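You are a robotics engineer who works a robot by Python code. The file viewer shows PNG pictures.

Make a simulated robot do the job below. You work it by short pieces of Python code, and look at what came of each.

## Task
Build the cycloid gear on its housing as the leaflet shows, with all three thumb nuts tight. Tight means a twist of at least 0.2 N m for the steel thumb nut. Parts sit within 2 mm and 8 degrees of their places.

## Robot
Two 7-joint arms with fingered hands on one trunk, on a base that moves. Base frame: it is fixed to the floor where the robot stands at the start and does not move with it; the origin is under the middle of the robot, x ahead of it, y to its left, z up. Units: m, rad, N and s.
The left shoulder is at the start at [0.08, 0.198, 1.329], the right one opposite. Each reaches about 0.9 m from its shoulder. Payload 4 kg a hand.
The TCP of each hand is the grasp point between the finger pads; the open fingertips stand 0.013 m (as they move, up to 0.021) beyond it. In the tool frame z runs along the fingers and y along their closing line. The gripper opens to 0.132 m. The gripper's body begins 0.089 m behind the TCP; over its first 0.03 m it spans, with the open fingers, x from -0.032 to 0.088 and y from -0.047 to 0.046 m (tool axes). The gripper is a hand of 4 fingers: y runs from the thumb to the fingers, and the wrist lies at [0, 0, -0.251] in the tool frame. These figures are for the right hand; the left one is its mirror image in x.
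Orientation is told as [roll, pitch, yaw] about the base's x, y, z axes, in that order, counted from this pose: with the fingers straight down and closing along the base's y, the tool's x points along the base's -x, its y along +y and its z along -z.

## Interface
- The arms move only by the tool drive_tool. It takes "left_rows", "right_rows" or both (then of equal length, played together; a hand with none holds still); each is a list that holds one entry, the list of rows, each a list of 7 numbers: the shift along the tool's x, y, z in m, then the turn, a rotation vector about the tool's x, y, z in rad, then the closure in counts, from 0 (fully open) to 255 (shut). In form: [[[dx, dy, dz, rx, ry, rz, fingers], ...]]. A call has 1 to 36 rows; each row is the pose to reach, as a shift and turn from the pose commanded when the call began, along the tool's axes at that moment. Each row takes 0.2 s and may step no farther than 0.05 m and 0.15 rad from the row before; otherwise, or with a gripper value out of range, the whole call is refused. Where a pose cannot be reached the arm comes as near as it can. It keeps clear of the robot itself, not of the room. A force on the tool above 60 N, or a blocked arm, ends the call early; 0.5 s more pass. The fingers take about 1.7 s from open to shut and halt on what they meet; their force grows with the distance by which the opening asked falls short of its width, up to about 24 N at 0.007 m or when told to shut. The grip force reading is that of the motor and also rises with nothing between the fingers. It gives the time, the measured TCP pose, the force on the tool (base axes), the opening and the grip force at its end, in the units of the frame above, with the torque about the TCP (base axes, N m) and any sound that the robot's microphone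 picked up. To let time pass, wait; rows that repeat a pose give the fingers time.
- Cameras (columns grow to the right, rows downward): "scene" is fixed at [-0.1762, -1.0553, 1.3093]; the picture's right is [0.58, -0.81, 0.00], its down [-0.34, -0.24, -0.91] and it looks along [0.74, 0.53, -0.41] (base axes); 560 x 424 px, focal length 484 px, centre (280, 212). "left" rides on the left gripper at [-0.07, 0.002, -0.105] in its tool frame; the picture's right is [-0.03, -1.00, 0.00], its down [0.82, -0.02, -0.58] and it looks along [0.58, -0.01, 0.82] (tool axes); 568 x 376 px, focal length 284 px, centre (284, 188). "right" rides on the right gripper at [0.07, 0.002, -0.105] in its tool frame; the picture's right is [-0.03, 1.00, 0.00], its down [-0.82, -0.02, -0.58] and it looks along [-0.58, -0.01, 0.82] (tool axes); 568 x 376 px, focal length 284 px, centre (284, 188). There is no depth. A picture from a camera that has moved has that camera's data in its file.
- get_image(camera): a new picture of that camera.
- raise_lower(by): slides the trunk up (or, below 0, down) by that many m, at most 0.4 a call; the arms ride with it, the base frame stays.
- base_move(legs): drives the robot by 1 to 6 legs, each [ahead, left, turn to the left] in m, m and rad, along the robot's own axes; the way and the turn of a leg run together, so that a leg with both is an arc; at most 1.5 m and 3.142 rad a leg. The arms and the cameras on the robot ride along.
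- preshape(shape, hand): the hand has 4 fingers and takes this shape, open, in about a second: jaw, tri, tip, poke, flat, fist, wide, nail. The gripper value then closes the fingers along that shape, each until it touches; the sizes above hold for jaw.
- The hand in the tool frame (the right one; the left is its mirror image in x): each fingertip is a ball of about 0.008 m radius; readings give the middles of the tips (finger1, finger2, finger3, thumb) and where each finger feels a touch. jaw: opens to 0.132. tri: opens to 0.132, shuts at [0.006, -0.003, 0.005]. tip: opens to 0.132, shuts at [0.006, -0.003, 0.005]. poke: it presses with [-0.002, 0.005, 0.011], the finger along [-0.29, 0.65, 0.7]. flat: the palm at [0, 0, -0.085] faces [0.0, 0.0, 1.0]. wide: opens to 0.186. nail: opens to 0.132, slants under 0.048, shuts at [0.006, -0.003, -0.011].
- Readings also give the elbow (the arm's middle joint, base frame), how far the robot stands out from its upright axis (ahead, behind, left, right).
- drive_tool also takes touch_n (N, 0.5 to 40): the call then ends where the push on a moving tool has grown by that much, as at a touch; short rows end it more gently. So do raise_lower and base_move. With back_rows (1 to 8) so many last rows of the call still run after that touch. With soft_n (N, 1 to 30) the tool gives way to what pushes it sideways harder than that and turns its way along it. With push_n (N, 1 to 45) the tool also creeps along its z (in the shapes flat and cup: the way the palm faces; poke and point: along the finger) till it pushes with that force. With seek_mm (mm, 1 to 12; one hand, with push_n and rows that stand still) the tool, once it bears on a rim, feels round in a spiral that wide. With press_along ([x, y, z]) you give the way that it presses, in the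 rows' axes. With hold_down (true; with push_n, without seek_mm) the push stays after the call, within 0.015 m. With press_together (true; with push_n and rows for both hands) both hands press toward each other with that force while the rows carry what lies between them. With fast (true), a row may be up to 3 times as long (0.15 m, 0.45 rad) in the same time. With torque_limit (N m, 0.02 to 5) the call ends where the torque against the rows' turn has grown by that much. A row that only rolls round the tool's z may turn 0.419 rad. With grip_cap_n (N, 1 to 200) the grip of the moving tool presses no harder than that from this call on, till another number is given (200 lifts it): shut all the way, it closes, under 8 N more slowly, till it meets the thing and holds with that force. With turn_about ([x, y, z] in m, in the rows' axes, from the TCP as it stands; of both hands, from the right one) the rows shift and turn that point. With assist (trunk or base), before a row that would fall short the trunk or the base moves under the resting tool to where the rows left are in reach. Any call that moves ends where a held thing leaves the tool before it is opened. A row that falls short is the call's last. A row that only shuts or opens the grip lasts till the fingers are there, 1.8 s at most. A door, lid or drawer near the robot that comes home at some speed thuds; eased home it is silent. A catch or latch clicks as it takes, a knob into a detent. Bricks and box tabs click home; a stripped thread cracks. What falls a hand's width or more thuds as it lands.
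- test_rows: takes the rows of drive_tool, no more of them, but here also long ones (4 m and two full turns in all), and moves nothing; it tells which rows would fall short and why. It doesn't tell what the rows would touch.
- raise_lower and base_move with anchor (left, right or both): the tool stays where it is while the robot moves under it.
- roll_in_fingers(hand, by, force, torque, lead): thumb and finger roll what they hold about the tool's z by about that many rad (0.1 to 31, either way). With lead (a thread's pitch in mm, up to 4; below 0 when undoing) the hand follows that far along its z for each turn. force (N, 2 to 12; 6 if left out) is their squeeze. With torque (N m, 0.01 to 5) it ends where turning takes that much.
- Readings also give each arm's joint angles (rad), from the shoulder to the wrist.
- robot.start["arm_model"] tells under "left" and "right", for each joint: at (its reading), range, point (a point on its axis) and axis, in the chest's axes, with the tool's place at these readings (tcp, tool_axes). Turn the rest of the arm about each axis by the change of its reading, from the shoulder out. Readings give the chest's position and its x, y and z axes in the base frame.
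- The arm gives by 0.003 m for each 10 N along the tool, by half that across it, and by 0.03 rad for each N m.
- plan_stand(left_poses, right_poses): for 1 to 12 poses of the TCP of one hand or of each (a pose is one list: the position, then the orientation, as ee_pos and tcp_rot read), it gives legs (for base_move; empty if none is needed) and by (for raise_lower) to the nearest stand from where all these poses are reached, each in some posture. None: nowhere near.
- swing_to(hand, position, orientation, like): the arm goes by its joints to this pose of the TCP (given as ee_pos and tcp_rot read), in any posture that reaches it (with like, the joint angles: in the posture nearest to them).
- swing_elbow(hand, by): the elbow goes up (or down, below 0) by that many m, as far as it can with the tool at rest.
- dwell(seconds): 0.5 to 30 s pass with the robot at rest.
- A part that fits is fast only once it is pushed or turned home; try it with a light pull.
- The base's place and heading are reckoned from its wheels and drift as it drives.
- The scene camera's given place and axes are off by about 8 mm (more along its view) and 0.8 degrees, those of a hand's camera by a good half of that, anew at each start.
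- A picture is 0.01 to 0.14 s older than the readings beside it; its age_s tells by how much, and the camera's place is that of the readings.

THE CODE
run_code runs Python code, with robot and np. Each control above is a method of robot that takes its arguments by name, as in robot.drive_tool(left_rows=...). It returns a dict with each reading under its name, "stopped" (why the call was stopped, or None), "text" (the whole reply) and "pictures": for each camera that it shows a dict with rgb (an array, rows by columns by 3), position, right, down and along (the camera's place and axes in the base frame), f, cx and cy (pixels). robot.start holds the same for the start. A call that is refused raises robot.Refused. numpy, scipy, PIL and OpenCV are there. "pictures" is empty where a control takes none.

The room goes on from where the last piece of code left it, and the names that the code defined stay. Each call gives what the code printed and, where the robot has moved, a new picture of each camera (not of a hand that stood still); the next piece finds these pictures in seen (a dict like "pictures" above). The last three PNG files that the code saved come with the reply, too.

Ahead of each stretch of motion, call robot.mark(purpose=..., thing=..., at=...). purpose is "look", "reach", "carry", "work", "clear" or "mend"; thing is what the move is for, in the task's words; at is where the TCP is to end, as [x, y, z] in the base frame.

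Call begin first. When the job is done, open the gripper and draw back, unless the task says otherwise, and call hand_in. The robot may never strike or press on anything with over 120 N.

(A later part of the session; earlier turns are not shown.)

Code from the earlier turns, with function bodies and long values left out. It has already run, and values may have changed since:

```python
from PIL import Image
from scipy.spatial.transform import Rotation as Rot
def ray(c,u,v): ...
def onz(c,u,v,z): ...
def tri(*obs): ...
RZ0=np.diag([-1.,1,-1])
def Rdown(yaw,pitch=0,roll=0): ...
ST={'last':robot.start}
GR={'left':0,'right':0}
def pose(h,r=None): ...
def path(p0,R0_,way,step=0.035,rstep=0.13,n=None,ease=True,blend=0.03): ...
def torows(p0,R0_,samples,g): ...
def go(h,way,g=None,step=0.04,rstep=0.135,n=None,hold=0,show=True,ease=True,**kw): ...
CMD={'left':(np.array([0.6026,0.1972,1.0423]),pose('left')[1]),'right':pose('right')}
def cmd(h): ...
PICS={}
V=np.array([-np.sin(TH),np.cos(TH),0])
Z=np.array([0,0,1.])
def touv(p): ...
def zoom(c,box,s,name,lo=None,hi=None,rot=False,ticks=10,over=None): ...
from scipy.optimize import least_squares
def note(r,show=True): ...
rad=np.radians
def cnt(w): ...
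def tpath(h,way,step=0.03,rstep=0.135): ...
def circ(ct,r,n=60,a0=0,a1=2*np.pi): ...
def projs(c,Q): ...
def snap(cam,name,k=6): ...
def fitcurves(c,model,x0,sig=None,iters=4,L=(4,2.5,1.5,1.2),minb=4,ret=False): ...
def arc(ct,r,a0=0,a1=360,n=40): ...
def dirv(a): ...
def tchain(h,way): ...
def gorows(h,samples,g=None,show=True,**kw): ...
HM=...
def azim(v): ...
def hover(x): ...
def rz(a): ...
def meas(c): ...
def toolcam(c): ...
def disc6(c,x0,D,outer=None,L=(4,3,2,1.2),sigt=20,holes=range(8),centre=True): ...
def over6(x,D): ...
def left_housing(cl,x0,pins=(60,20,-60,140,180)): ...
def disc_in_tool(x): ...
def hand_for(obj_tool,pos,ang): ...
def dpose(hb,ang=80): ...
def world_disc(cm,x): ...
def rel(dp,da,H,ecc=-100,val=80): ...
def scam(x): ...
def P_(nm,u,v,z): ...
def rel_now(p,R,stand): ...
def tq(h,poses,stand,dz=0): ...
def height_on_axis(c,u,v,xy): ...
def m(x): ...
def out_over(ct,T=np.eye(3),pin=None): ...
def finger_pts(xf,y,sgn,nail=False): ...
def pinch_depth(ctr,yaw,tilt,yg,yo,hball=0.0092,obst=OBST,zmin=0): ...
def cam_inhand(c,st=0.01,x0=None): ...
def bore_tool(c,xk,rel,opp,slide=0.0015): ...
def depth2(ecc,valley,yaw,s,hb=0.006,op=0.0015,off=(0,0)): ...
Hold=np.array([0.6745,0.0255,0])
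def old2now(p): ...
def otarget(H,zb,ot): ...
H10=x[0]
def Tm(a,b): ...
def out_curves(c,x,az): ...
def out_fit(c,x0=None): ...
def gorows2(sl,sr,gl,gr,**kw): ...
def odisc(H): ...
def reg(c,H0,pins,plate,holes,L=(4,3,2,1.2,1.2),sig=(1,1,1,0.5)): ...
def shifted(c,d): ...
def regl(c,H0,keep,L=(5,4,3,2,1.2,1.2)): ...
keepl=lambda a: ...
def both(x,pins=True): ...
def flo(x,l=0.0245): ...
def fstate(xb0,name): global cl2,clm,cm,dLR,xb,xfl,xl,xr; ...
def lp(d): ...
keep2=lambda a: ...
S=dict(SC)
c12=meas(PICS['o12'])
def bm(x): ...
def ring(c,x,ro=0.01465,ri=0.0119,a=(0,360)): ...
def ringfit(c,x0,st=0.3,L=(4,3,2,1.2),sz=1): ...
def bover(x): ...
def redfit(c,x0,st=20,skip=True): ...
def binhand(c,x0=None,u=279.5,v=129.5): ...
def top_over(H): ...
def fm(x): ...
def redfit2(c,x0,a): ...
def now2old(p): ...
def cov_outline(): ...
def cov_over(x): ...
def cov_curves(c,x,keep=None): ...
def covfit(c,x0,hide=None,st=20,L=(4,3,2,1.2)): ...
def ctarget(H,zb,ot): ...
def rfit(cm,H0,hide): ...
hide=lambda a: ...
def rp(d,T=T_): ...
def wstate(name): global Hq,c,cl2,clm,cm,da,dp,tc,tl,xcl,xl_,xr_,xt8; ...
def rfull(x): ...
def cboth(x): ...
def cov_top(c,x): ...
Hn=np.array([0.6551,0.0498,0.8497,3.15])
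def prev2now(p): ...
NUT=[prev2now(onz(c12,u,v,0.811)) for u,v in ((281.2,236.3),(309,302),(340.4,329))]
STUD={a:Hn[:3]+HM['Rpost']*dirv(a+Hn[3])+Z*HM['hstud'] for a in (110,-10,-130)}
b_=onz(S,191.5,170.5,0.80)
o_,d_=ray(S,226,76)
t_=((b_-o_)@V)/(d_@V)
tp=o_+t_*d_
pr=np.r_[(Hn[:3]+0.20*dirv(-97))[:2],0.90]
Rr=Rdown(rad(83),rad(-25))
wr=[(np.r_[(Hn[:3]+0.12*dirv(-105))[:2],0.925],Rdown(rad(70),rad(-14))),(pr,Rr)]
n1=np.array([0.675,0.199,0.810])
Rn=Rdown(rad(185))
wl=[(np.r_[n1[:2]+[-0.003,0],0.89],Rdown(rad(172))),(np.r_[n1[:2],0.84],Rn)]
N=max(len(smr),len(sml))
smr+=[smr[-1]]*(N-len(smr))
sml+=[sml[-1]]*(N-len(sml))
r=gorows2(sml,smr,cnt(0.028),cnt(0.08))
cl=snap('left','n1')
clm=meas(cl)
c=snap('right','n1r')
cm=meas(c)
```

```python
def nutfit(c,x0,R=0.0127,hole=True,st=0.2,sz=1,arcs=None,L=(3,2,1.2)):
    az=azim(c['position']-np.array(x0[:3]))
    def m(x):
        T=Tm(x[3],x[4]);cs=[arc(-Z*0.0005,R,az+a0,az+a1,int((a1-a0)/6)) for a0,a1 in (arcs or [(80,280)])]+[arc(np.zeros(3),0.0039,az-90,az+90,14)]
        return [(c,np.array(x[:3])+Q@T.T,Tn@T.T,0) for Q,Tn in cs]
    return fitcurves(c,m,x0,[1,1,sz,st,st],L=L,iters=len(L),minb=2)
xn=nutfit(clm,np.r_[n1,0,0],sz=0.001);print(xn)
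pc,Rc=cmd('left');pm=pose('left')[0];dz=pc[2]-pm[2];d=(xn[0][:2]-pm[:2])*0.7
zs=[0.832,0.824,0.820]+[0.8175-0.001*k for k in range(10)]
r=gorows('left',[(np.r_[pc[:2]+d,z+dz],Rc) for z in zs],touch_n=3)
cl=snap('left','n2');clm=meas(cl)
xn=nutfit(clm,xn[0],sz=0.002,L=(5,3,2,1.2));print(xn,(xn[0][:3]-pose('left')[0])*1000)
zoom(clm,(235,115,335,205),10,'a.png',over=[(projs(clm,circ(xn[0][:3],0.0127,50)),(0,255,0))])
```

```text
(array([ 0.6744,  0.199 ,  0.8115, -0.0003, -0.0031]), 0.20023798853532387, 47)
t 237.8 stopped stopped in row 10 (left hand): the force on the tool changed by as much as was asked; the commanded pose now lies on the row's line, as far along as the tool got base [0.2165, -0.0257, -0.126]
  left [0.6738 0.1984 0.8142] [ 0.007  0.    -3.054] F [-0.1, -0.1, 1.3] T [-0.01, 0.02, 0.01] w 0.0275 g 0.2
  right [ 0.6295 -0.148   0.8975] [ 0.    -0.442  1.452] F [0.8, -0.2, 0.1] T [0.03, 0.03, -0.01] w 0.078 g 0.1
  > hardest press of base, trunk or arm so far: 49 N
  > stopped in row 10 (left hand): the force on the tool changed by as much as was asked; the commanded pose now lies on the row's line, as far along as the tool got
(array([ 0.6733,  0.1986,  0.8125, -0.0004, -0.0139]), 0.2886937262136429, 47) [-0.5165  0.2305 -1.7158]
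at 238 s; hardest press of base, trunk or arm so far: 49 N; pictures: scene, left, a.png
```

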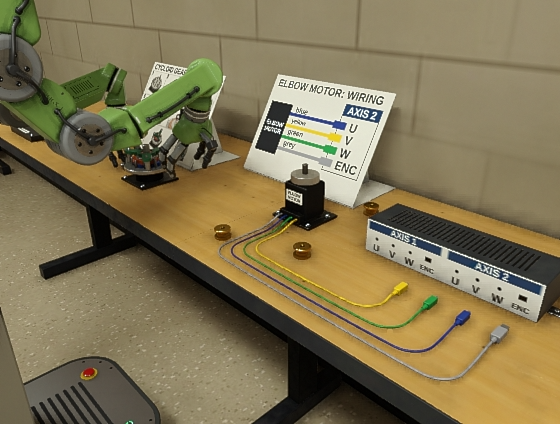

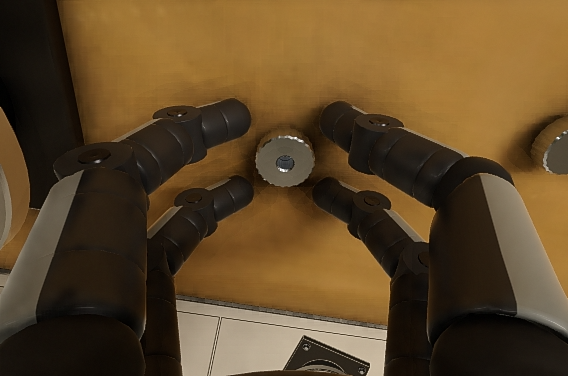

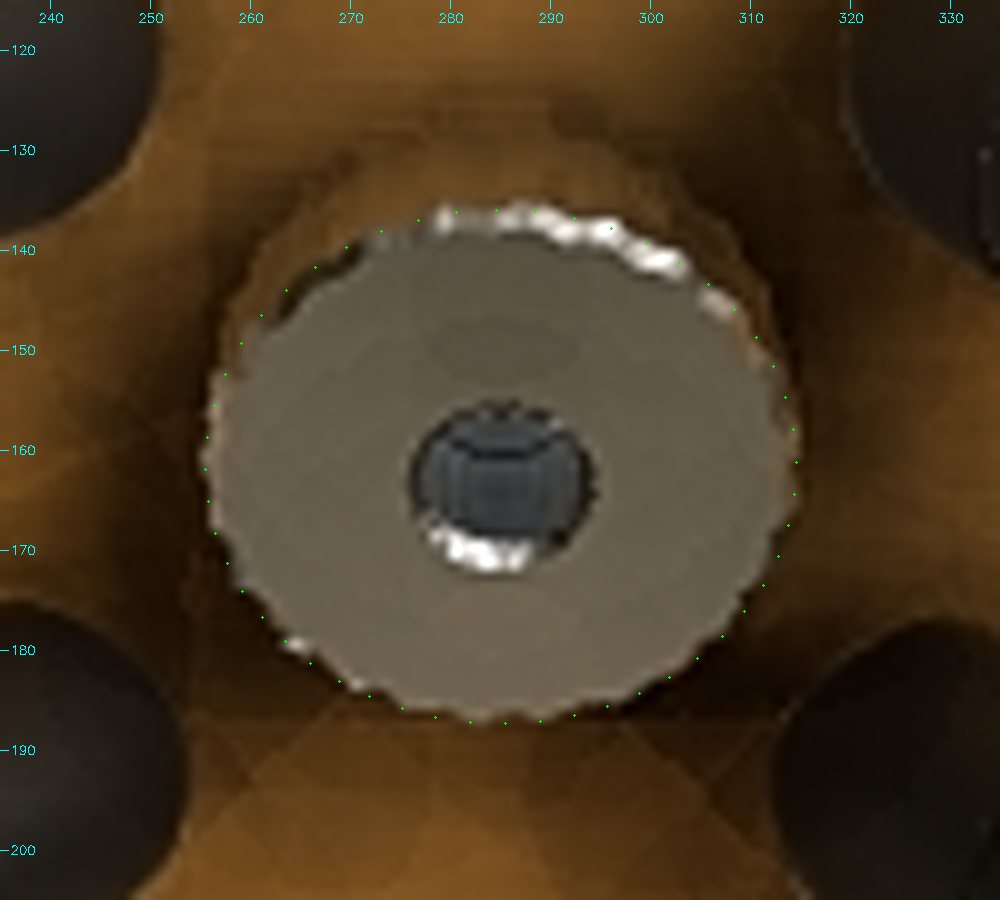

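```python
pc,Rc=cmd('left')
r=gorows('left',[(pc+Z*0.001,Rc)]*3,g=[cnt(0.028),255,255],grip_cap_n=12)
print(ST['last']['left_fingertips'],ST['last'].get('left_touch'))
tch=ST['last'].get('left_touch')
if tch and sum(t is not None for t in tch)>=3:
    pc,Rc=cmd('left')
    robot.mark(purpose='carry',thing='steel thumb nut',at=list(STUD[-130]+Z*0.012))
    r=gorows('left',[(pc+Z*z,Rc) for z in (0.003,0.009,0.016,0.022)])
    print(ST['last']['left_fingertips'],ST['last'].get('left_touch'))
cl=snap('left','n3');clm=meas(cl)
zoom(clm,(235,115,335,205),10,'a.png')
```

```text
t 239.6 stopped None base [0.2165, -0.0257, -0.126]
  left [0.6732 0.1981 0.8152] [ 0.007  0.    -3.054] F [0.6, 0.4, -0.5] T [-0.04, 0.03, 0.02] w 0.0002 g 12.6
  right [ 0.6295 -0.1479  0.8975] [ 0.    -0.442  1.452] F [-0.2, 0.4, 0.1] T [0.0, 0.05, -0.02] w 0.078 g 0.1
  > hardest press of base, trunk or arm so far: 49 N
[[-0.0185, 0.0063, 0.0052], [0.0182, 0.0064, 0.0039], [0.0178, -0.0054, 0.0035], [-0.0187, -0.0049, 0.0045]] None
at 240 s; hardest press of base, trunk or arm so far: 49 N; pictures: scene, left, a.png
```

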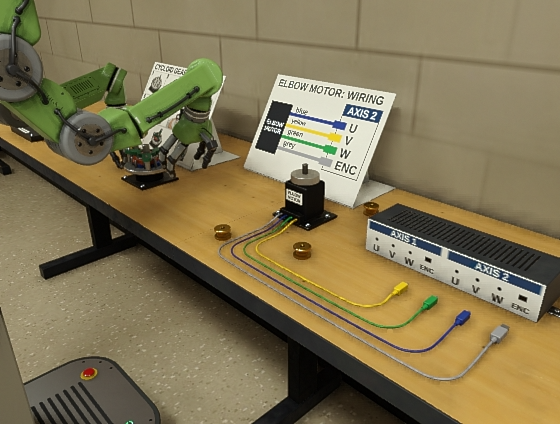

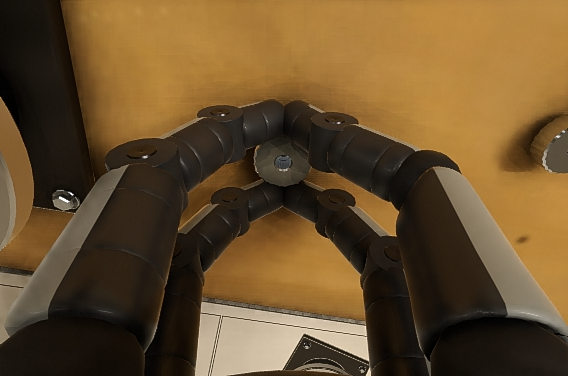

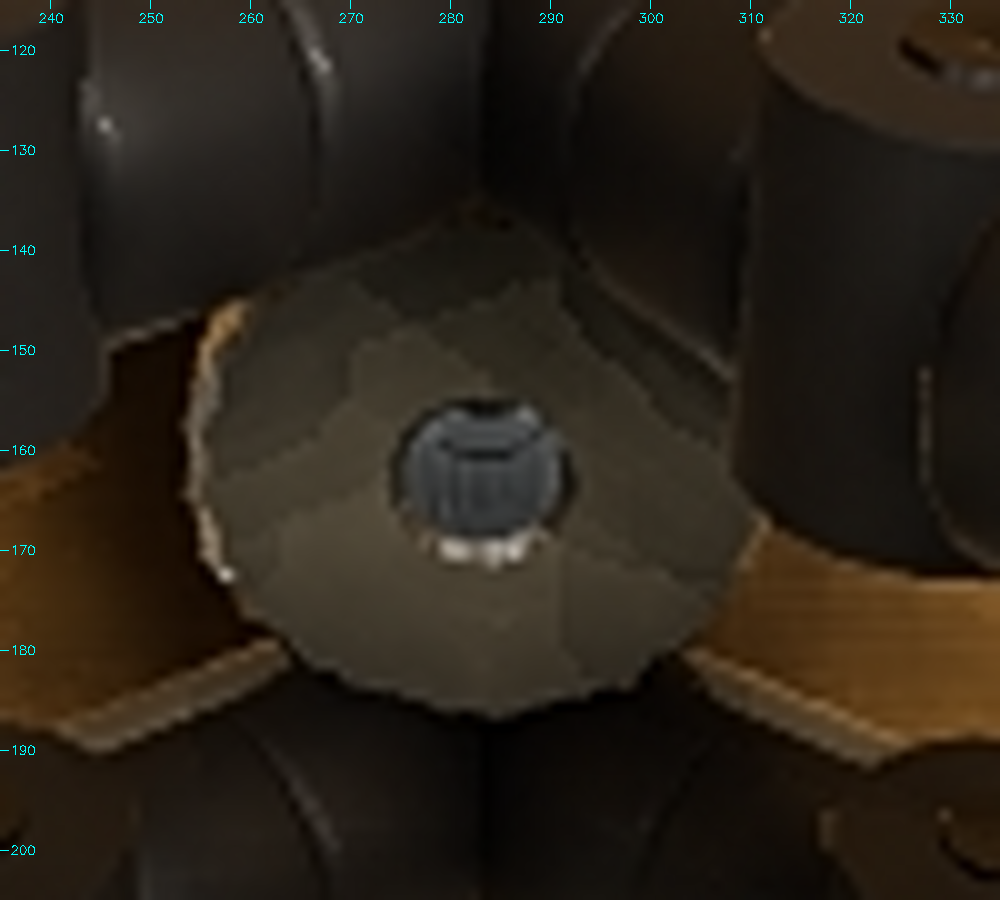

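```python
print(r['text'][:700])
pc,Rc=cmd('left')
robot.mark(purpose='carry',thing='steel thumb nut',at=list(STUD[-130]+Z*0.012))
r=gorows('left',[(pc+Z*z,Rc) for z in (0.003,0.008,0.012)])
print(ST['last']['left_fingertips'],ST['last'].get('left_touch'))
cl=snap('left','n4');clm=meas(cl)
zoom(clm,(235,115,335,205),10,'a.png')
```

```text
time: 239.6
left_ee_pos: [0.6732, 0.1981, 0.8152]
left_tcp_rot: [0.007, 0.0, -3.054]
left_force: [0.6, 0.4, -0.5]
left_mean force: [0.04, 0.1, 0.19]
left_ft_torque: [-0.04, 0.03, 0.02]
left_width: 0.0002
left_grip_force: 12.6
left_shape: jaw
left_fingertips: [[-0.0185, 0.0063, 0.0052], [0.0182, 0.0064, 0.0039], [0.0178, -0.0054, 0.0035], [-0.0187, -0.0049, 0.0045]]
left_joint angles: [0.243, -0.312, 0.707, 1.356, 2.384, 2.178, 0.78]
left_elbow: [0.3677, 0.1658, 1.0482]
right_ee_pos: [0.6295, -0.1479, 0.8975]
right_tcp_rot: [0.0, -0.442, 1.452]
right_force: [-0.2, 0.4, 0.1]
right_mean force: [0.24, -0.18, -0.07]
right_ft_torque: [0.0, 0.05, -0.02]
right_width: 0.078
right_grip_force: 0.1
righ
t 240.6 stopped None base [0.2165, -0.0257, -0.126]
  left [0.6747 0.1986 0.8261] [ 0.007  0.    -3.056] F [-0.2, -0.2, -1.1] T [0.04, -0.03, -0.03] w 0.0002 g 12.5
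  right [ 0.6294 -0.1479  0.8975] [ 0.    -0.442  1.452] F [0.4, -0.7, 0.0] T [0.01, 0.01, -0.03] w 0.078 g 0.0
  > hardest press of base, trunk or arm so far: 49 N
[[-0.0185, 0.0063, 0.0052], [0.0171, 0.0042, 0.0034], [0.0178, -0.0054, 0.0035], [-0.0187, -0.0049, 0.0045]] None
at 241 s; hardest press of base, trunk or arm so far: 49 N; pictures: scene, left, a.png
```

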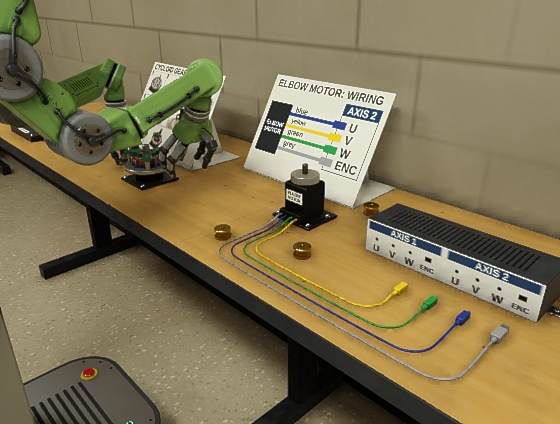

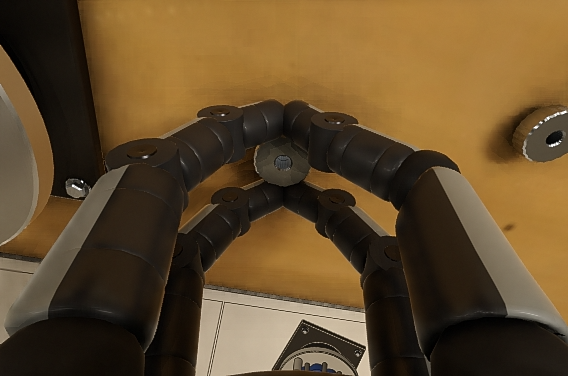

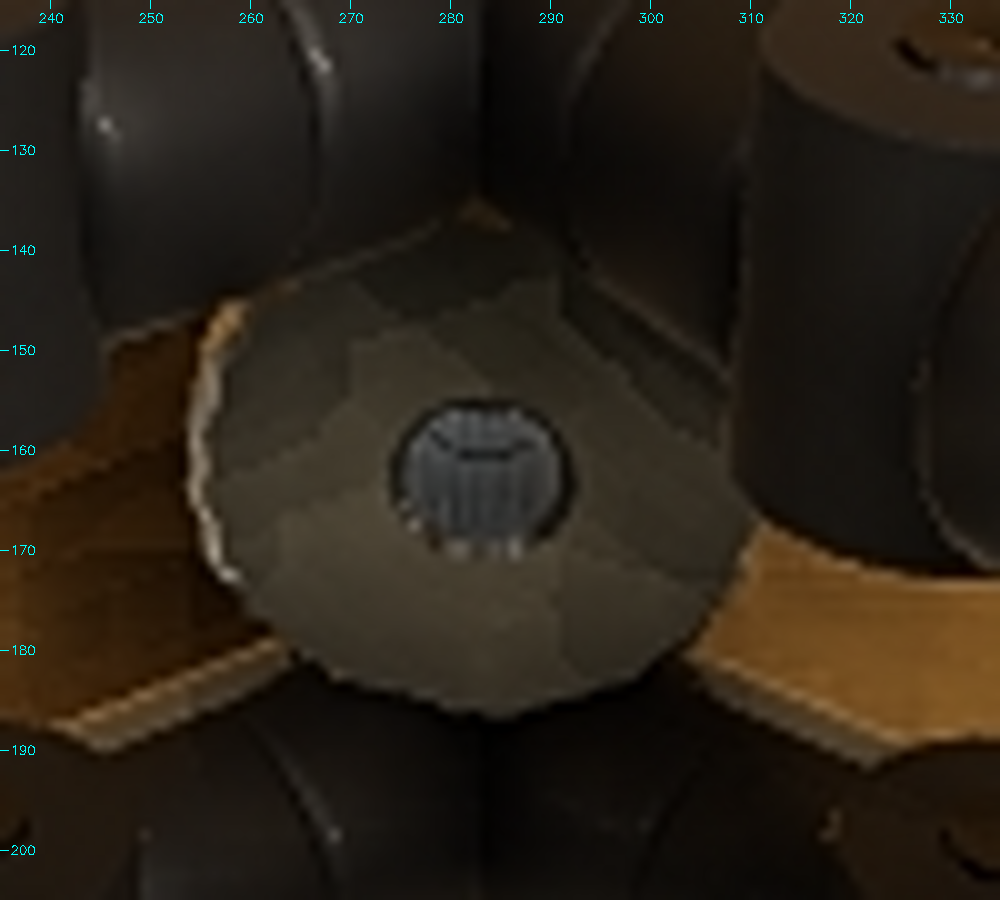

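```python
xn4=nutfit(toolcam(cl),[0,0,-0.0027,0,0],arcs=[(60,120),(150,210)],st=5,sz=0.001);print(xn4, toolcam(cl)['position'])
HN=0.0116
p=STUD[-130]+Z*(0.005+HN+0.0027);Rs=Rdown(rad(285))
pc,Rc=cmd('left')
way=[(np.array([0.665,0.16,0.915]),Rdown(rad(212))),(np.array([0.635,0.07,0.94]),Rdown(rad(250))),(p+Z*0.02,Rdown(rad(280))),(p,Rs)]
print(tpath('left',way,0.028),tchain('left',way+[(p-Z*0.008,Rdown(rad(y))) for y in (285,200,110,20,-45)]))
for q_,R_ in path(pc,Rc,way,0.028,0.135): print(np.round(q_,3),round(np.hypot(*(q_-Hn[:3])[:2]),3),round(q_[2]-0.0143-Hn[2],4))
```

```text
(array([-0.0004,  0.0007, -0.0028, -0.4927, -3.0747]), 0.20813946091092894, 34) [0.0624 0.0016 0.1044]
(14, 'every row is in reach') left hand would fall short: row 9 (row 9: joint 6, 7 at its end (1 is at the shoulder); short by 0.001 m and 0.105 rad; another posture of the arm reaches the last pose; with assist the robot looks for a place from which the rows are in reach)
[0.672 0.192 0.841] 0.144 -0.023
[0.67  0.181 0.866] 0.132 0.0022
[0.667 0.17  0.891] 0.121 0.0273
[0.664 0.157 0.911] 0.108 0.0469
[0.659 0.141 0.92 ] 0.091 0.0564
[0.652 0.122 0.925] 0.073 0.0615
[0.646 0.104 0.931] 0.055 0.0666
[0.64  0.086 0.936] 0.039 0.0716
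[0.635 0.068 0.938] 0.027 0.0743
[0.631 0.051 0.937] 0.024 0.0733
[0.627 0.034 0.935] 0.032 0.0709
[0.624 0.017 0.932] 0.045 0.0681
[0.622 0.005 0.922] 0.056 0.0583
[0.621 0.005 0.911] 0.056 0.0467
at 241 s; hardest press of base, trunk or arm so far: 49 N; pictures: scene
```

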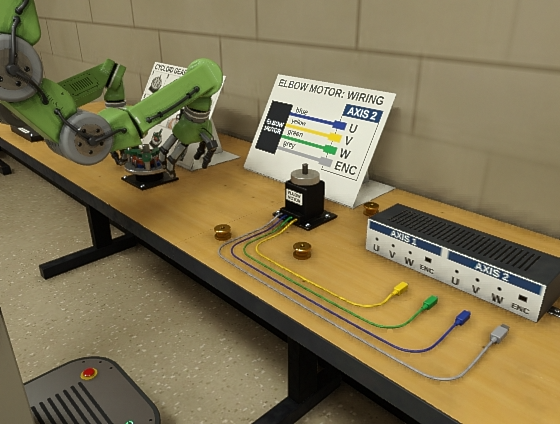

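```python
Rs=Rdown(rad(280));way[-1]=(p,Rs);way[-2]=(p+Z*0.02,Rdown(rad(275)))
r=go('left',way,step=0.028,hold=1)
def rep(r): print([l for l in r['text'].split('\n') if not any(l.startswith(k) for k in ('time','left_ee','left_tcp','left_force','left_ft','left_w','left_grip','left_shape','left_elbow','right','trunk','robot x','stands','chest','hardest'))])
rep(r)
cl=snap('left','n5');clm=meas(cl);c=snap('right','n5r');cm=meas(c)
zoom(clm,(150,60,420,330),4,'a.png',over=[(projs(clm,np.vstack([top_over(Hn),cov_over(np.r_[Hn[:3]+Z*0.0334,Hn[3]-130,0,0])])),(255,0,255))])
zoom(cm,(280,225,350,295),15,'b.png',lo=0,hi=200,over=[(projs(cm,hover(Hn)),(255,0,255))])
```

```text
t 243.8 stopped None base [0.2165, -0.0257, -0.126]
  left [0.6214 0.0039 0.9108] [ 0.002  0.003 -1.394] F [0.7, 0.6, -0.8] T [0.03, -0.03, 0.0] w 0.0002 g 12.0
  right [ 0.6295 -0.1482  0.8974] [ 0.    -0.442  1.452] F [0.2, 0.8, 0.2] T [0.0, -0.02, 0.01] w 0.078 g 0.0
['left_fingertips: [[-0.0185, 0.0063, 0.0052], [0.0171, 0.0042, 0.0034], [0.0178, -0.0054, 0.0035], [-0.0187, -0.0049, 0.0045]]', 'left_joint angles: [-0.353, -0.311, 0.73, 1.639, 1.848, 2.855, 2.508]', "left joints allow a turn about the tool's z of: [5.934, -0.349]"]
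at 244 s; hardest press of base, trunk or arm so far: 49 N; pictures: scene, left, a.png, b.png
```

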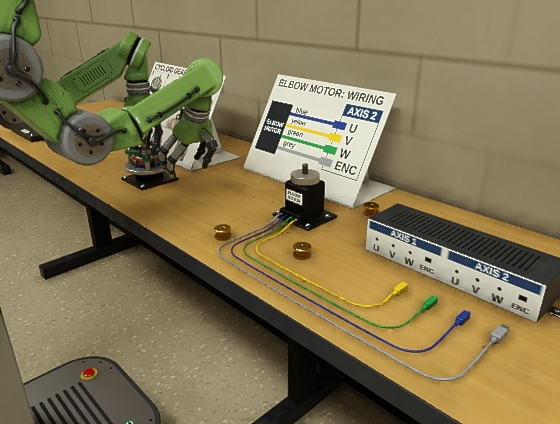

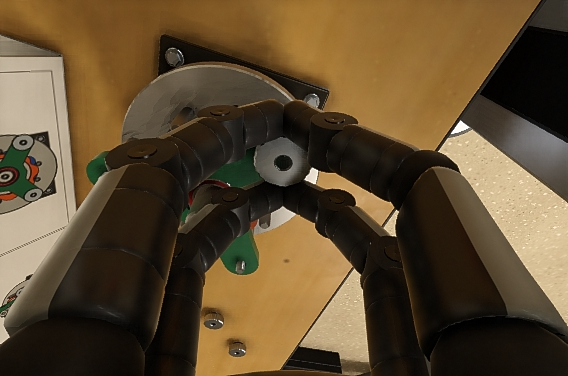

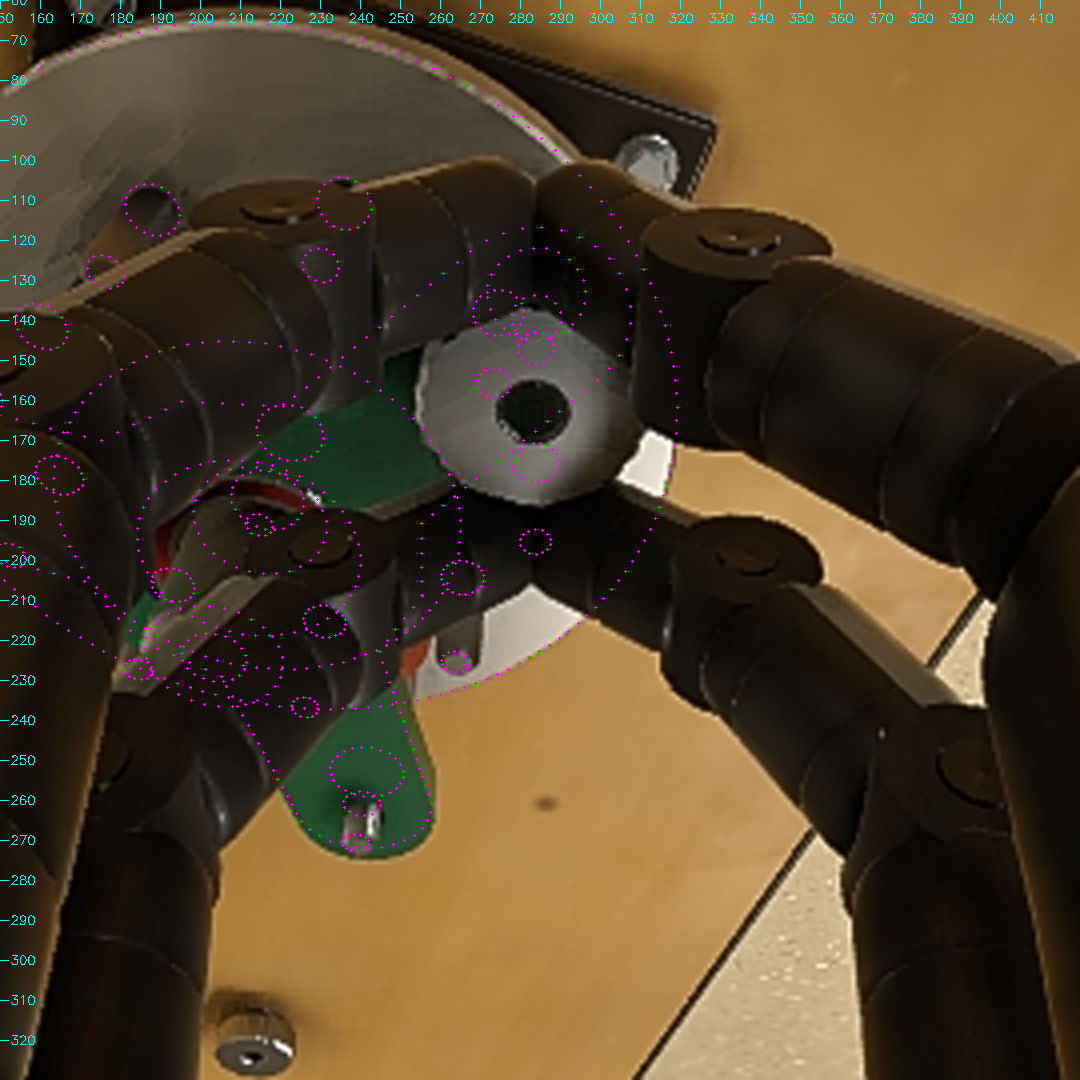

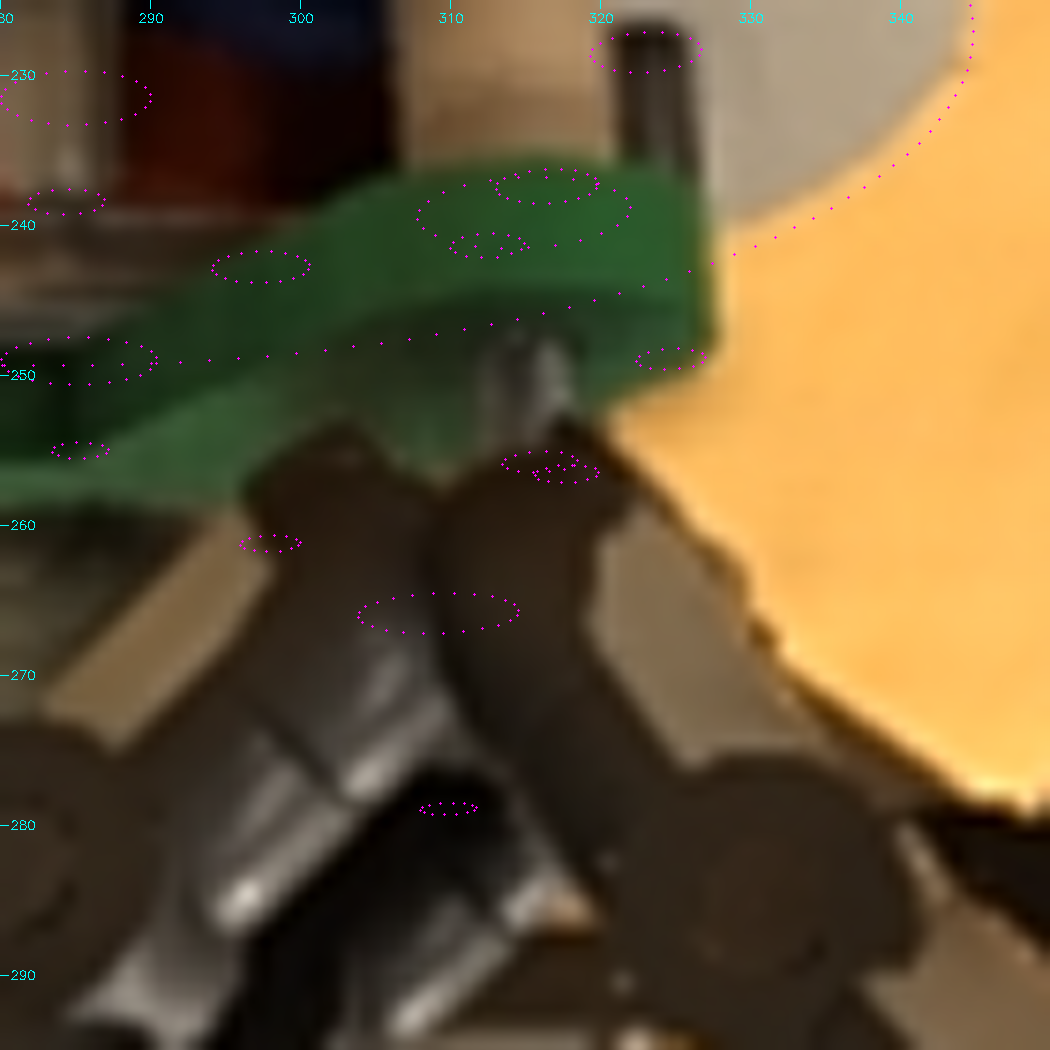

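```python
def hfitL(c,H0,keep,pts,sz=0.001):
    """plate rim (masked) and picked points together"""
    az=azim(c['position']-H0[:3])
    def cur(x):
        ct=np.array(x[:3]);return [(c,*arc(ct-Z*0.0008,0.066,az-75,az+75,70),0),(c,*arc(ct,HM['Rplate']+0.0002,az+85,az+275,90),0)]
    ks=[keep(projs(c,m[1])) for m in cur(H0)]
    mod=lambda x:[(m[0],m[1][k],m[2][k],m[3]) for m,k in zip(cur(x),ks) if k.sum()>1]
    x,_,_,ob=fitcurves(c,mod,H0,[1,1,sz,0.3],L=(2.5,1.5,1.2),iters=3,minb=3,ret=True)
    def P(x,k,a): return np.array(x[:3])+{'pin':HM['Rpin']*dirv(x[3]+a)+Z*HM['hpin'],'stud':HM['Rpost']*dirv(x[3]+a)+Z*HM['hstud'],'top':Z*0.0558}[k]
    def f(y): return np.concatenate([0.4*(((projs(m[0],m[1])-e_)*nr).sum(1))[ok] for m,(e_,nr,ok) in zip(mod(y),ob)]+[projs(c,P(y,k,a)[None])[0]-[u,v] for k,a,u,v in pts]+[(y-H0)/np.array([1,1,sz,0.3])])
    s=least_squares(f,x,loss='soft_l1',f_scale=0.4,x_scale=[0.001,0.001,0.001,0.3]);n=2*len(pts)
    return s.x,np.round(s.fun[-4-n:-4],2),len(s.fun)
keep=lambda a:(a[:,1]<95)|((a[:,1]>170)&(a[:,1]<183)&(a[:,0]>305))|((a[:,1]>216)&(a[:,0]>256))
xh=hfitL(clm,Hn,keep,[('stud',110,239.3,270.8),('pin',140,263.8,225.6)]);print(xh)
Hs=xh[0];st=Hs[:3]+HM['Rpost']*dirv(Hs[3]-130)+Z*HM['hstud']
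xn5=nutfit(clm,np.r_[pose('left')[0]-Z*0.0028,0,0],arcs=[(60,120),(150,210)],st=0.5,sz=0.001);print(xn5)
print('stud - nut bottom',(st-(xn5[0][:3]-Z*HN))*1000,'stud - tcp',(st-pose('left')[0])*1000)
zoom(clm,(150,60,350,290),4.6,'a.png',over=[(projs(clm,np.vstack([hover(Hs),cov_over(np.r_[Hs[:3]+Z*0.0334,Hs[3]-130,0,0])])),(255,0,255))])
```

```text
(array([0.6556, 0.0505, 0.8494, 3.2447]), array([-1.12, -0.07, -0.86,  0.06]), 65)
(array([ 0.6219,  0.0039,  0.9081, -0.0635,  0.0168]), 0.19810332402380937, 34)
stud - nut bottom [ 0.0507  1.559  -5.4322] stud - tcp [  0.5944   1.5723 -19.7111]
at 244 s; hardest press of base, trunk or arm so far: 49 N; pictures: a.png
```

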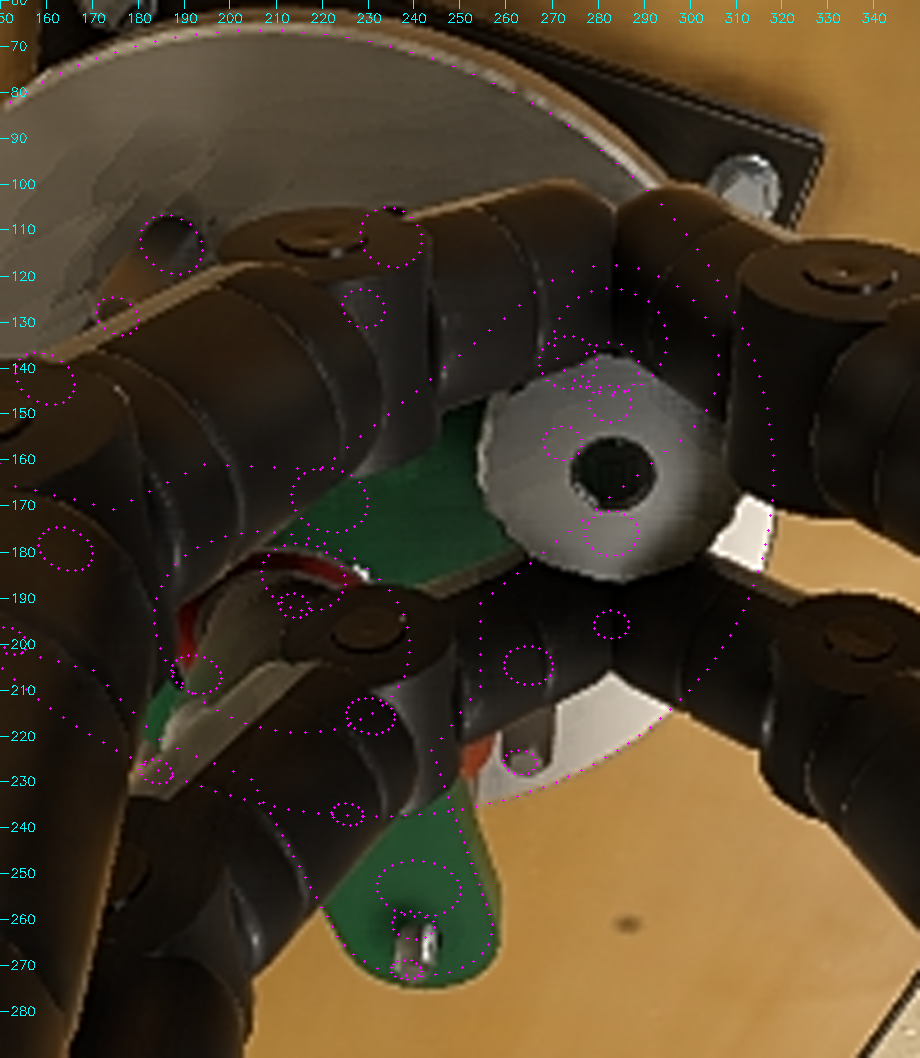

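```python
Hs=np.array([0.6553,0.0501,0.8495,3.18]);st=Hs[:3]+HM['Rpost']*dirv(Hs[3]-130)+Z*HM['hstud']
pc,Rc=cmd('left');d=np.array([0,0.0008,0])
r=gorows('left',[(pc+d-Z*z,Rc) for z in (0.002,0.0035,0.0045,0.0055,0.0065,0.0075,0.0085)],touch_n=2.2,show=False);note(r) if False else None
def nstate(name,st,show=True,pic=True):
    global cl,clm,cm
    L=ST['last'];print('t',L['time'],L['stopped'] and L['stopped'][:70],L['left_ee_pos'],np.round(np.degrees(L['left_tcp_rot']),1),'F',L['left_force'],L.get('left_mean force'),'T',L['left_ft_torque'],'w',L['left_width'],L['left_grip_force']);
    print('  ',[l for l in L['text'].split('\n') if not any(l.startswith(k) for k in ('time','left_ee','left_tcp','left_force','left_mean','left_ft','left_w','left_grip','left_shape','left_elbow','left_fingertips','right','trunk','robot x','stands','chest','hardest'))])
    cl=snap('left',name);clm=meas(cl)
    x=nutfit(toolcam(cl),[0,0,-0.0028,0,0],arcs=[(60,120),(150,210)],st=3,sz=0.003,L=(5,3,2,1.2));print('   nut in hand',np.round(x[0][:3]*1000,2),np.round(x[0][3:],1),x[1:])
    p,R=pose('left');top_=p+R@RZ0@x[0][:3];print('   stud - nut bottom',np.round((st-(top_-Z*HN))*1000,2))
    if pic:
        zoom(clm,(235,115,335,205),8,'a.png')
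        cm=meas(snap('right',name+'r'));q=projs(cm,st[None])[0].astype(int)
        zoom(cm,(q[0]-35,q[1]-25,q[0]+35,q[1]+35),12,'b.png',lo=0,hi=200,over=[(projs(cm,circ(st,0.003,20)),(255,0,255))])
nstate('n6',st)
```

```text
t 245.6 stopped in row 6 (left hand): the force on the tool changed by as much [0.6213, 0.0058, 0.906] [  0.1   0.1 -80. ] F [0.2, -0.7, -1.0] None T [-0.01, -0.02, 0.0] w 0.0002 8.5
   ['left_joint angles: [-0.349, -0.295, 0.682, 1.665, 1.874, 2.829, 2.527]', "left joints allow a turn about the tool's z of: [5.934, -0.349]", "stopped in row 6 (left hand): the force on the tool changed by as much as was asked; the commanded pose now lies on the row's line, as far along as the tool got"]
   nut in hand [ 1.09  0.33 -1.64] [-0.5 -1.9] (0.1751955921372629, 34)
   stud - nut bottom [-0.2   0.32 -1.56]
at 246 s; hardest press of base, trunk or arm so far: 49 N; pictures: scene, left, a.png, b.png
```

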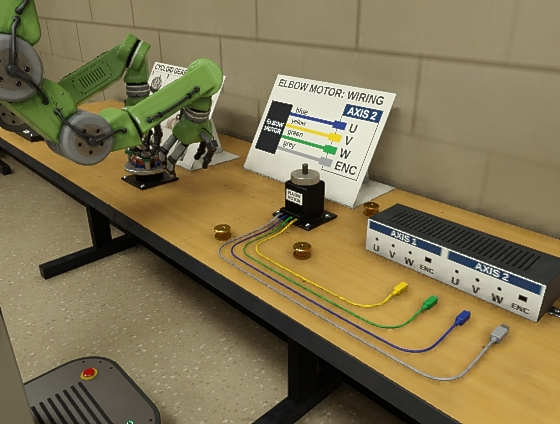

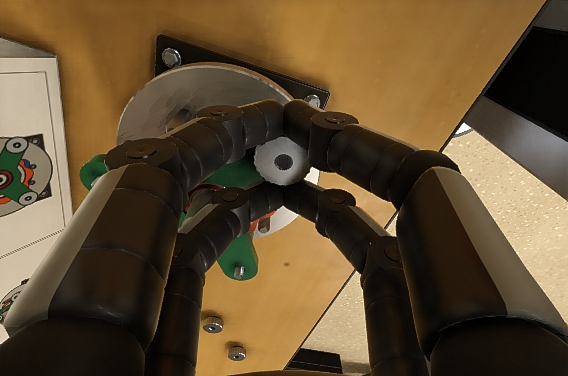

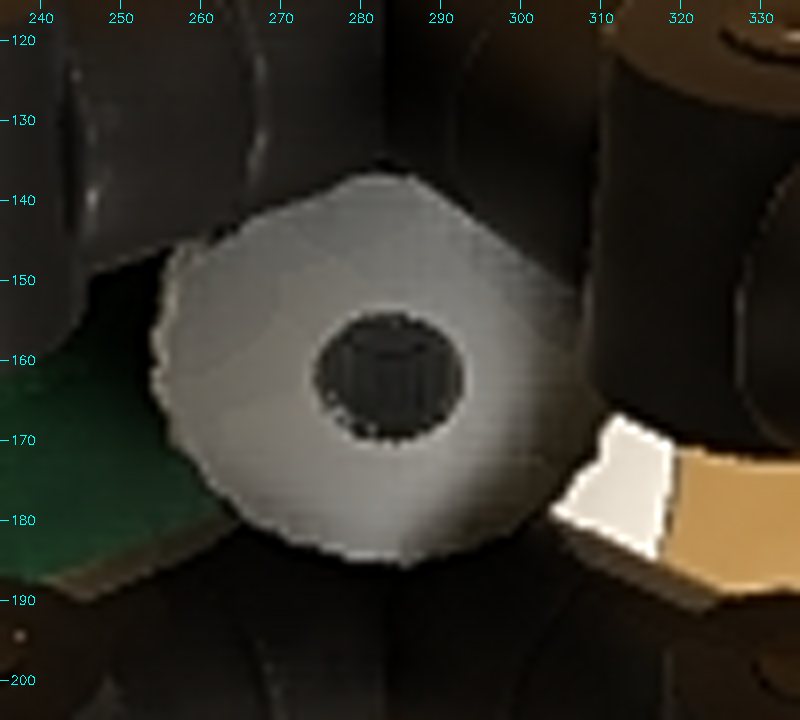

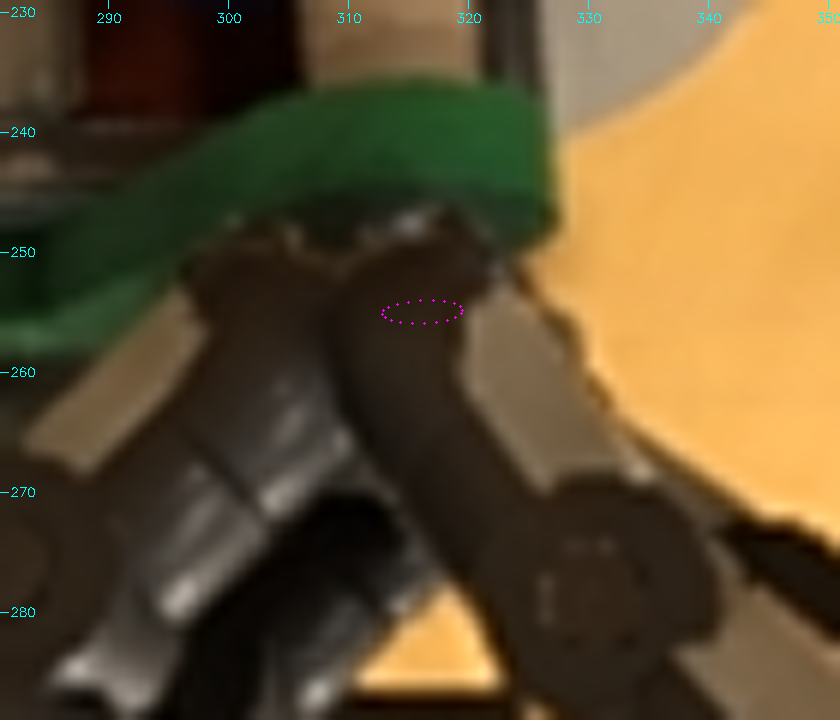

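```python
def roll_rows(total,step,dz=0,g=255,d=(0,0)):
    n=int(np.ceil(abs(total)/step));w=np.ones(n+1);w[0]=w[-1]=0.5
    th=np.cumsum(w)/w.sum()*total
    return [[d[0],d[1],dz,0,0,float(t),g] for t in th]
def drive(h,rows,**kw):
    p0,R0_=cmd(h);r=note(robot.drive_tool(**{h+'_rows':[rows]},**kw),False);GR[h]=rows[-1][6]
    e=np.array(rows[-1]);pe,Re=p0+R0_@e[:3],R0_@Rot.from_rotvec(e[3:6]).as_matrix();pm,Rm=pose(h)
    ok=r['stopped'] is None and np.linalg.norm(pm-pe)<0.005 and Rot.from_matrix(Re.T@Rm).magnitude()<0.05 and 'push_n' not in kw
    CMD[h]=(pe,Re) if ok else (pm,Rm)
    return r
rows=[[0,0,0.0008,0,0,0,255],[0,0,0.0016,0,0,0,255]]+roll_rows(rad(305),0.36,0.0016)
print(len(rows),robot.test_rows(left_rows=[rows])['text'].split('\n')[0])
robot.mark(purpose='work',thing='steel thumb nut',at=list(st+Z*0.006))
r=drive('left',rows,torque_limit=0.18)
nstate('n7',st)
```

```text
18 every row is in reach
t 249.7 None [0.6228, 0.0042, 0.9046] [ -0.2   0.  -25.2] F [1.9, 0.4, -1.9] None T [-0.03, -0.03, 0.01] w 0.0002 10.2
   ['left_joint angles: [-0.347, -0.731, 1.491, 1.038, 2.337, 2.25, -2.342]', "left joints allow a turn about the tool's z of: [0.698, -5.76]"]
   nut in hand [-0.19 -0.16 -3.01] [-0.1 -1.2] (0.27993662579657985, 34)
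   stud - nut bottom [-0.94  0.98  1.21]
at 250 s; hardest press of base, trunk or arm so far: 49 N; pictures: scene, left, a.png, b.png
```

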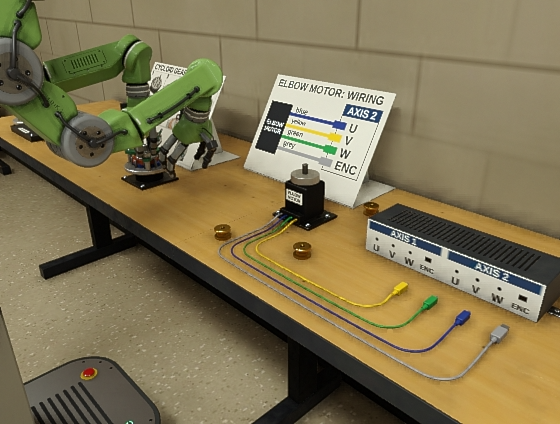

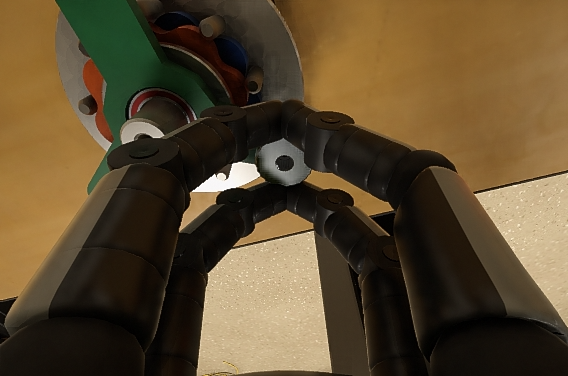

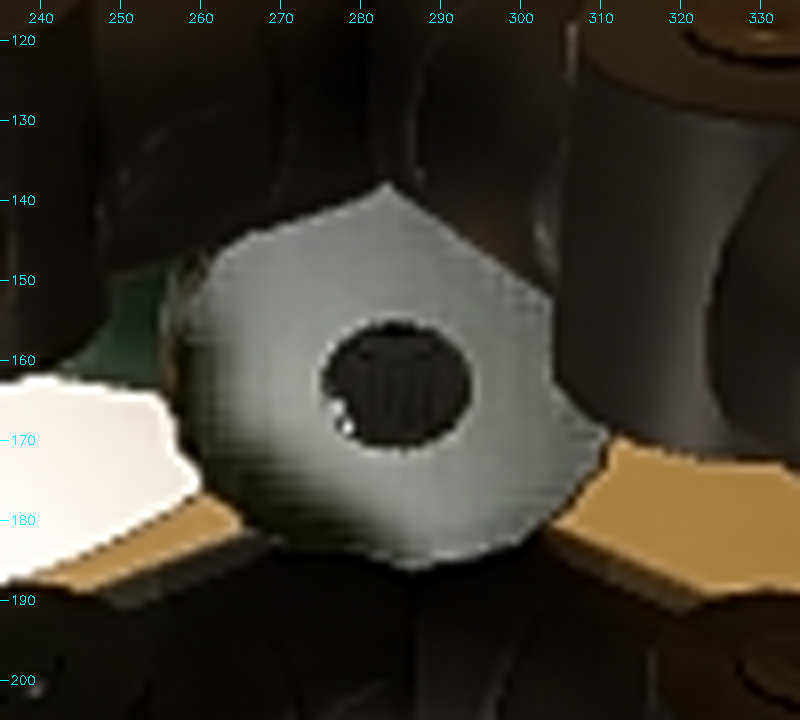

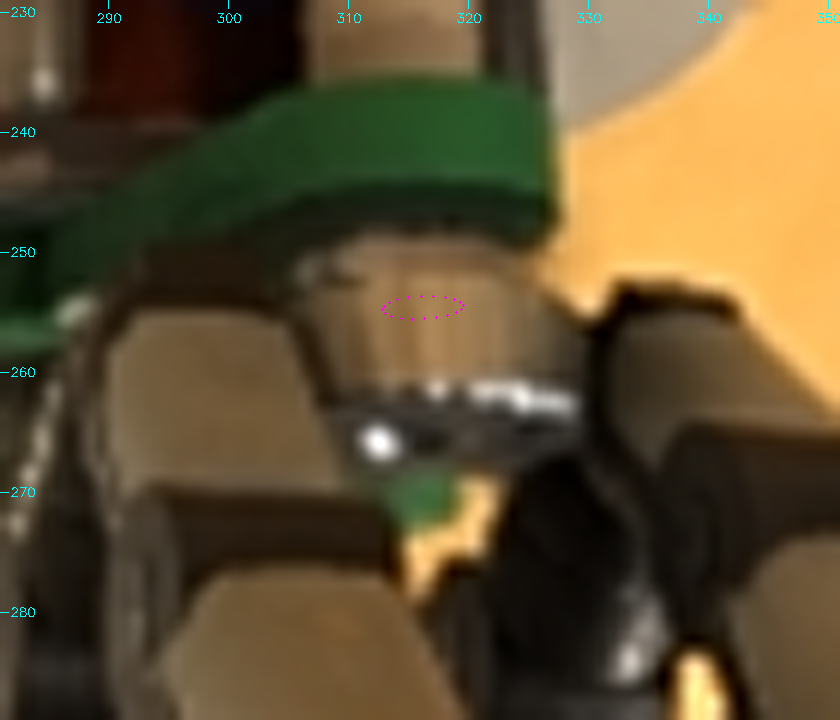

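```python
r=drive('left',[[0,0,-0.001,0,0,0,255],[0,0,-0.002,0,0,0,255],[0,0,-0.002,0,0,0,255],[0,0,-0.002,0,0,0,255]])
nstate('n8',st)
```

```text
t 251.0 None [0.6209, 0.0047, 0.9057] [ -0.2  -0.1 -25. ] F [1.4, -0.4, -4.5] [0.89, -1.14, -3.43] T [-0.01, 0.0, 0.02] w 0.0002 12.5
   ['left_joint angles: [-0.347, -0.728, 1.487, 1.058, 2.314, 2.286, -2.363]', "left joints allow a turn about the tool's z of: [0.698, -5.76]"]
   nut in hand [ 0.67 -0.12 -2.97] [-0.2 -2.8] (0.3106053932308283, 34)
   stud - nut bottom [0.16 0.82 0.07]
at 251 s; hardest press of base, trunk or arm so far: 49 N; pictures: scene, a.png, b.png
```

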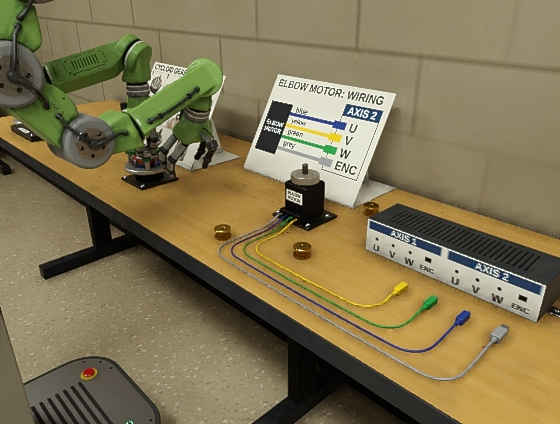

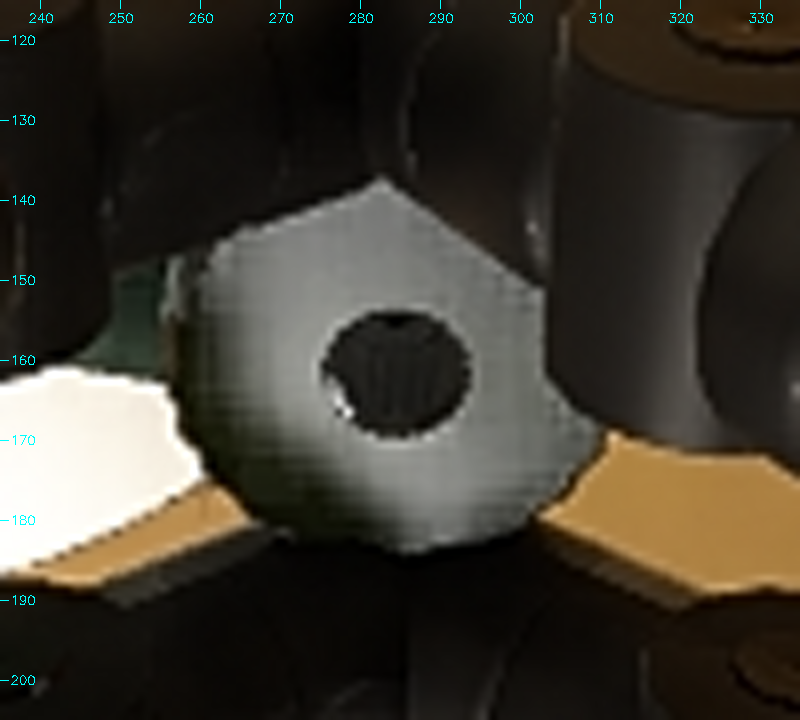

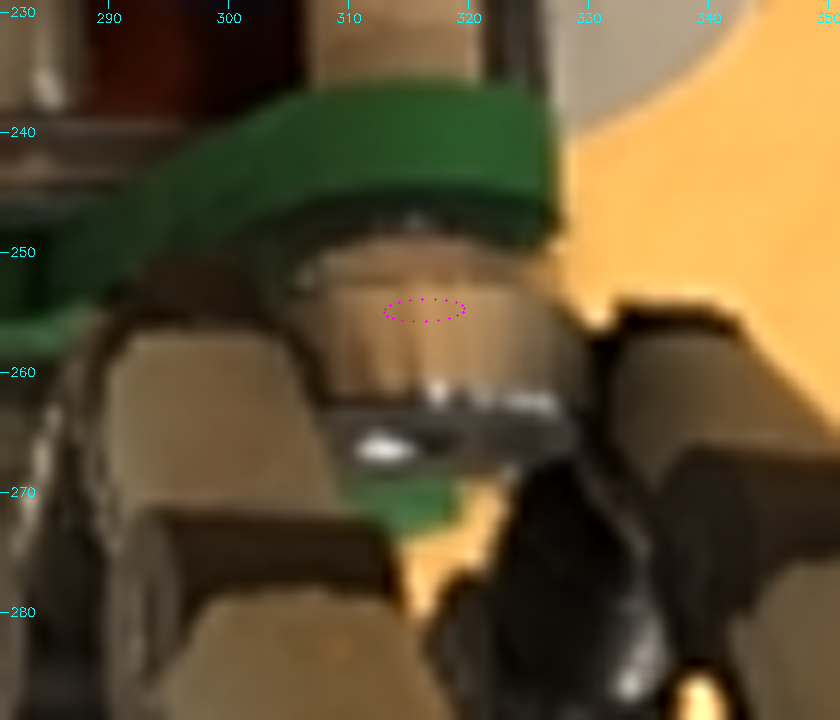

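```python
def shaft_clear(y,hb,extra=0.002):
    Q,rr=finger_pts(0.018,y,1);rr=rr+extra*np.minimum(1,np.arange(len(rr))/4)
    Rr_=np.hypot(Q[:,0],Q[:,1]);z=hb+0.005-Q[:,2]
    return (np.hypot(np.maximum(0.0562-0.010-Rr_,0),np.maximum(z-0.0558,0))-rr).min()*1000
for hb in (0.051,0.047,0.045,0.043):
    print(hb,[round(shaft_clear(y,hb),1) for y in (0.005,0.013,0.0145,0.016,0.018)])
```

```text
0.051 [np.float64(11.1), np.float64(7.0), np.float64(6.2), np.float64(5.4), np.float64(4.3)]
0.047 [np.float64(9.2), np.float64(4.5), np.float64(3.7), np.float64(2.9), np.float64(1.9)]
0.045 [np.float64(8.5), np.float64(3.5), np.float64(2.6), np.float64(1.7), np.float64(0.6)]
0.043 [np.float64(7.6), np.float64(2.6), np.float64(1.7), np.float64(0.7), np.float64(-0.5)]
at 251 s; hardest press of base, trunk or arm so far: 49 N; pictures: none, as the robot has not moved
```

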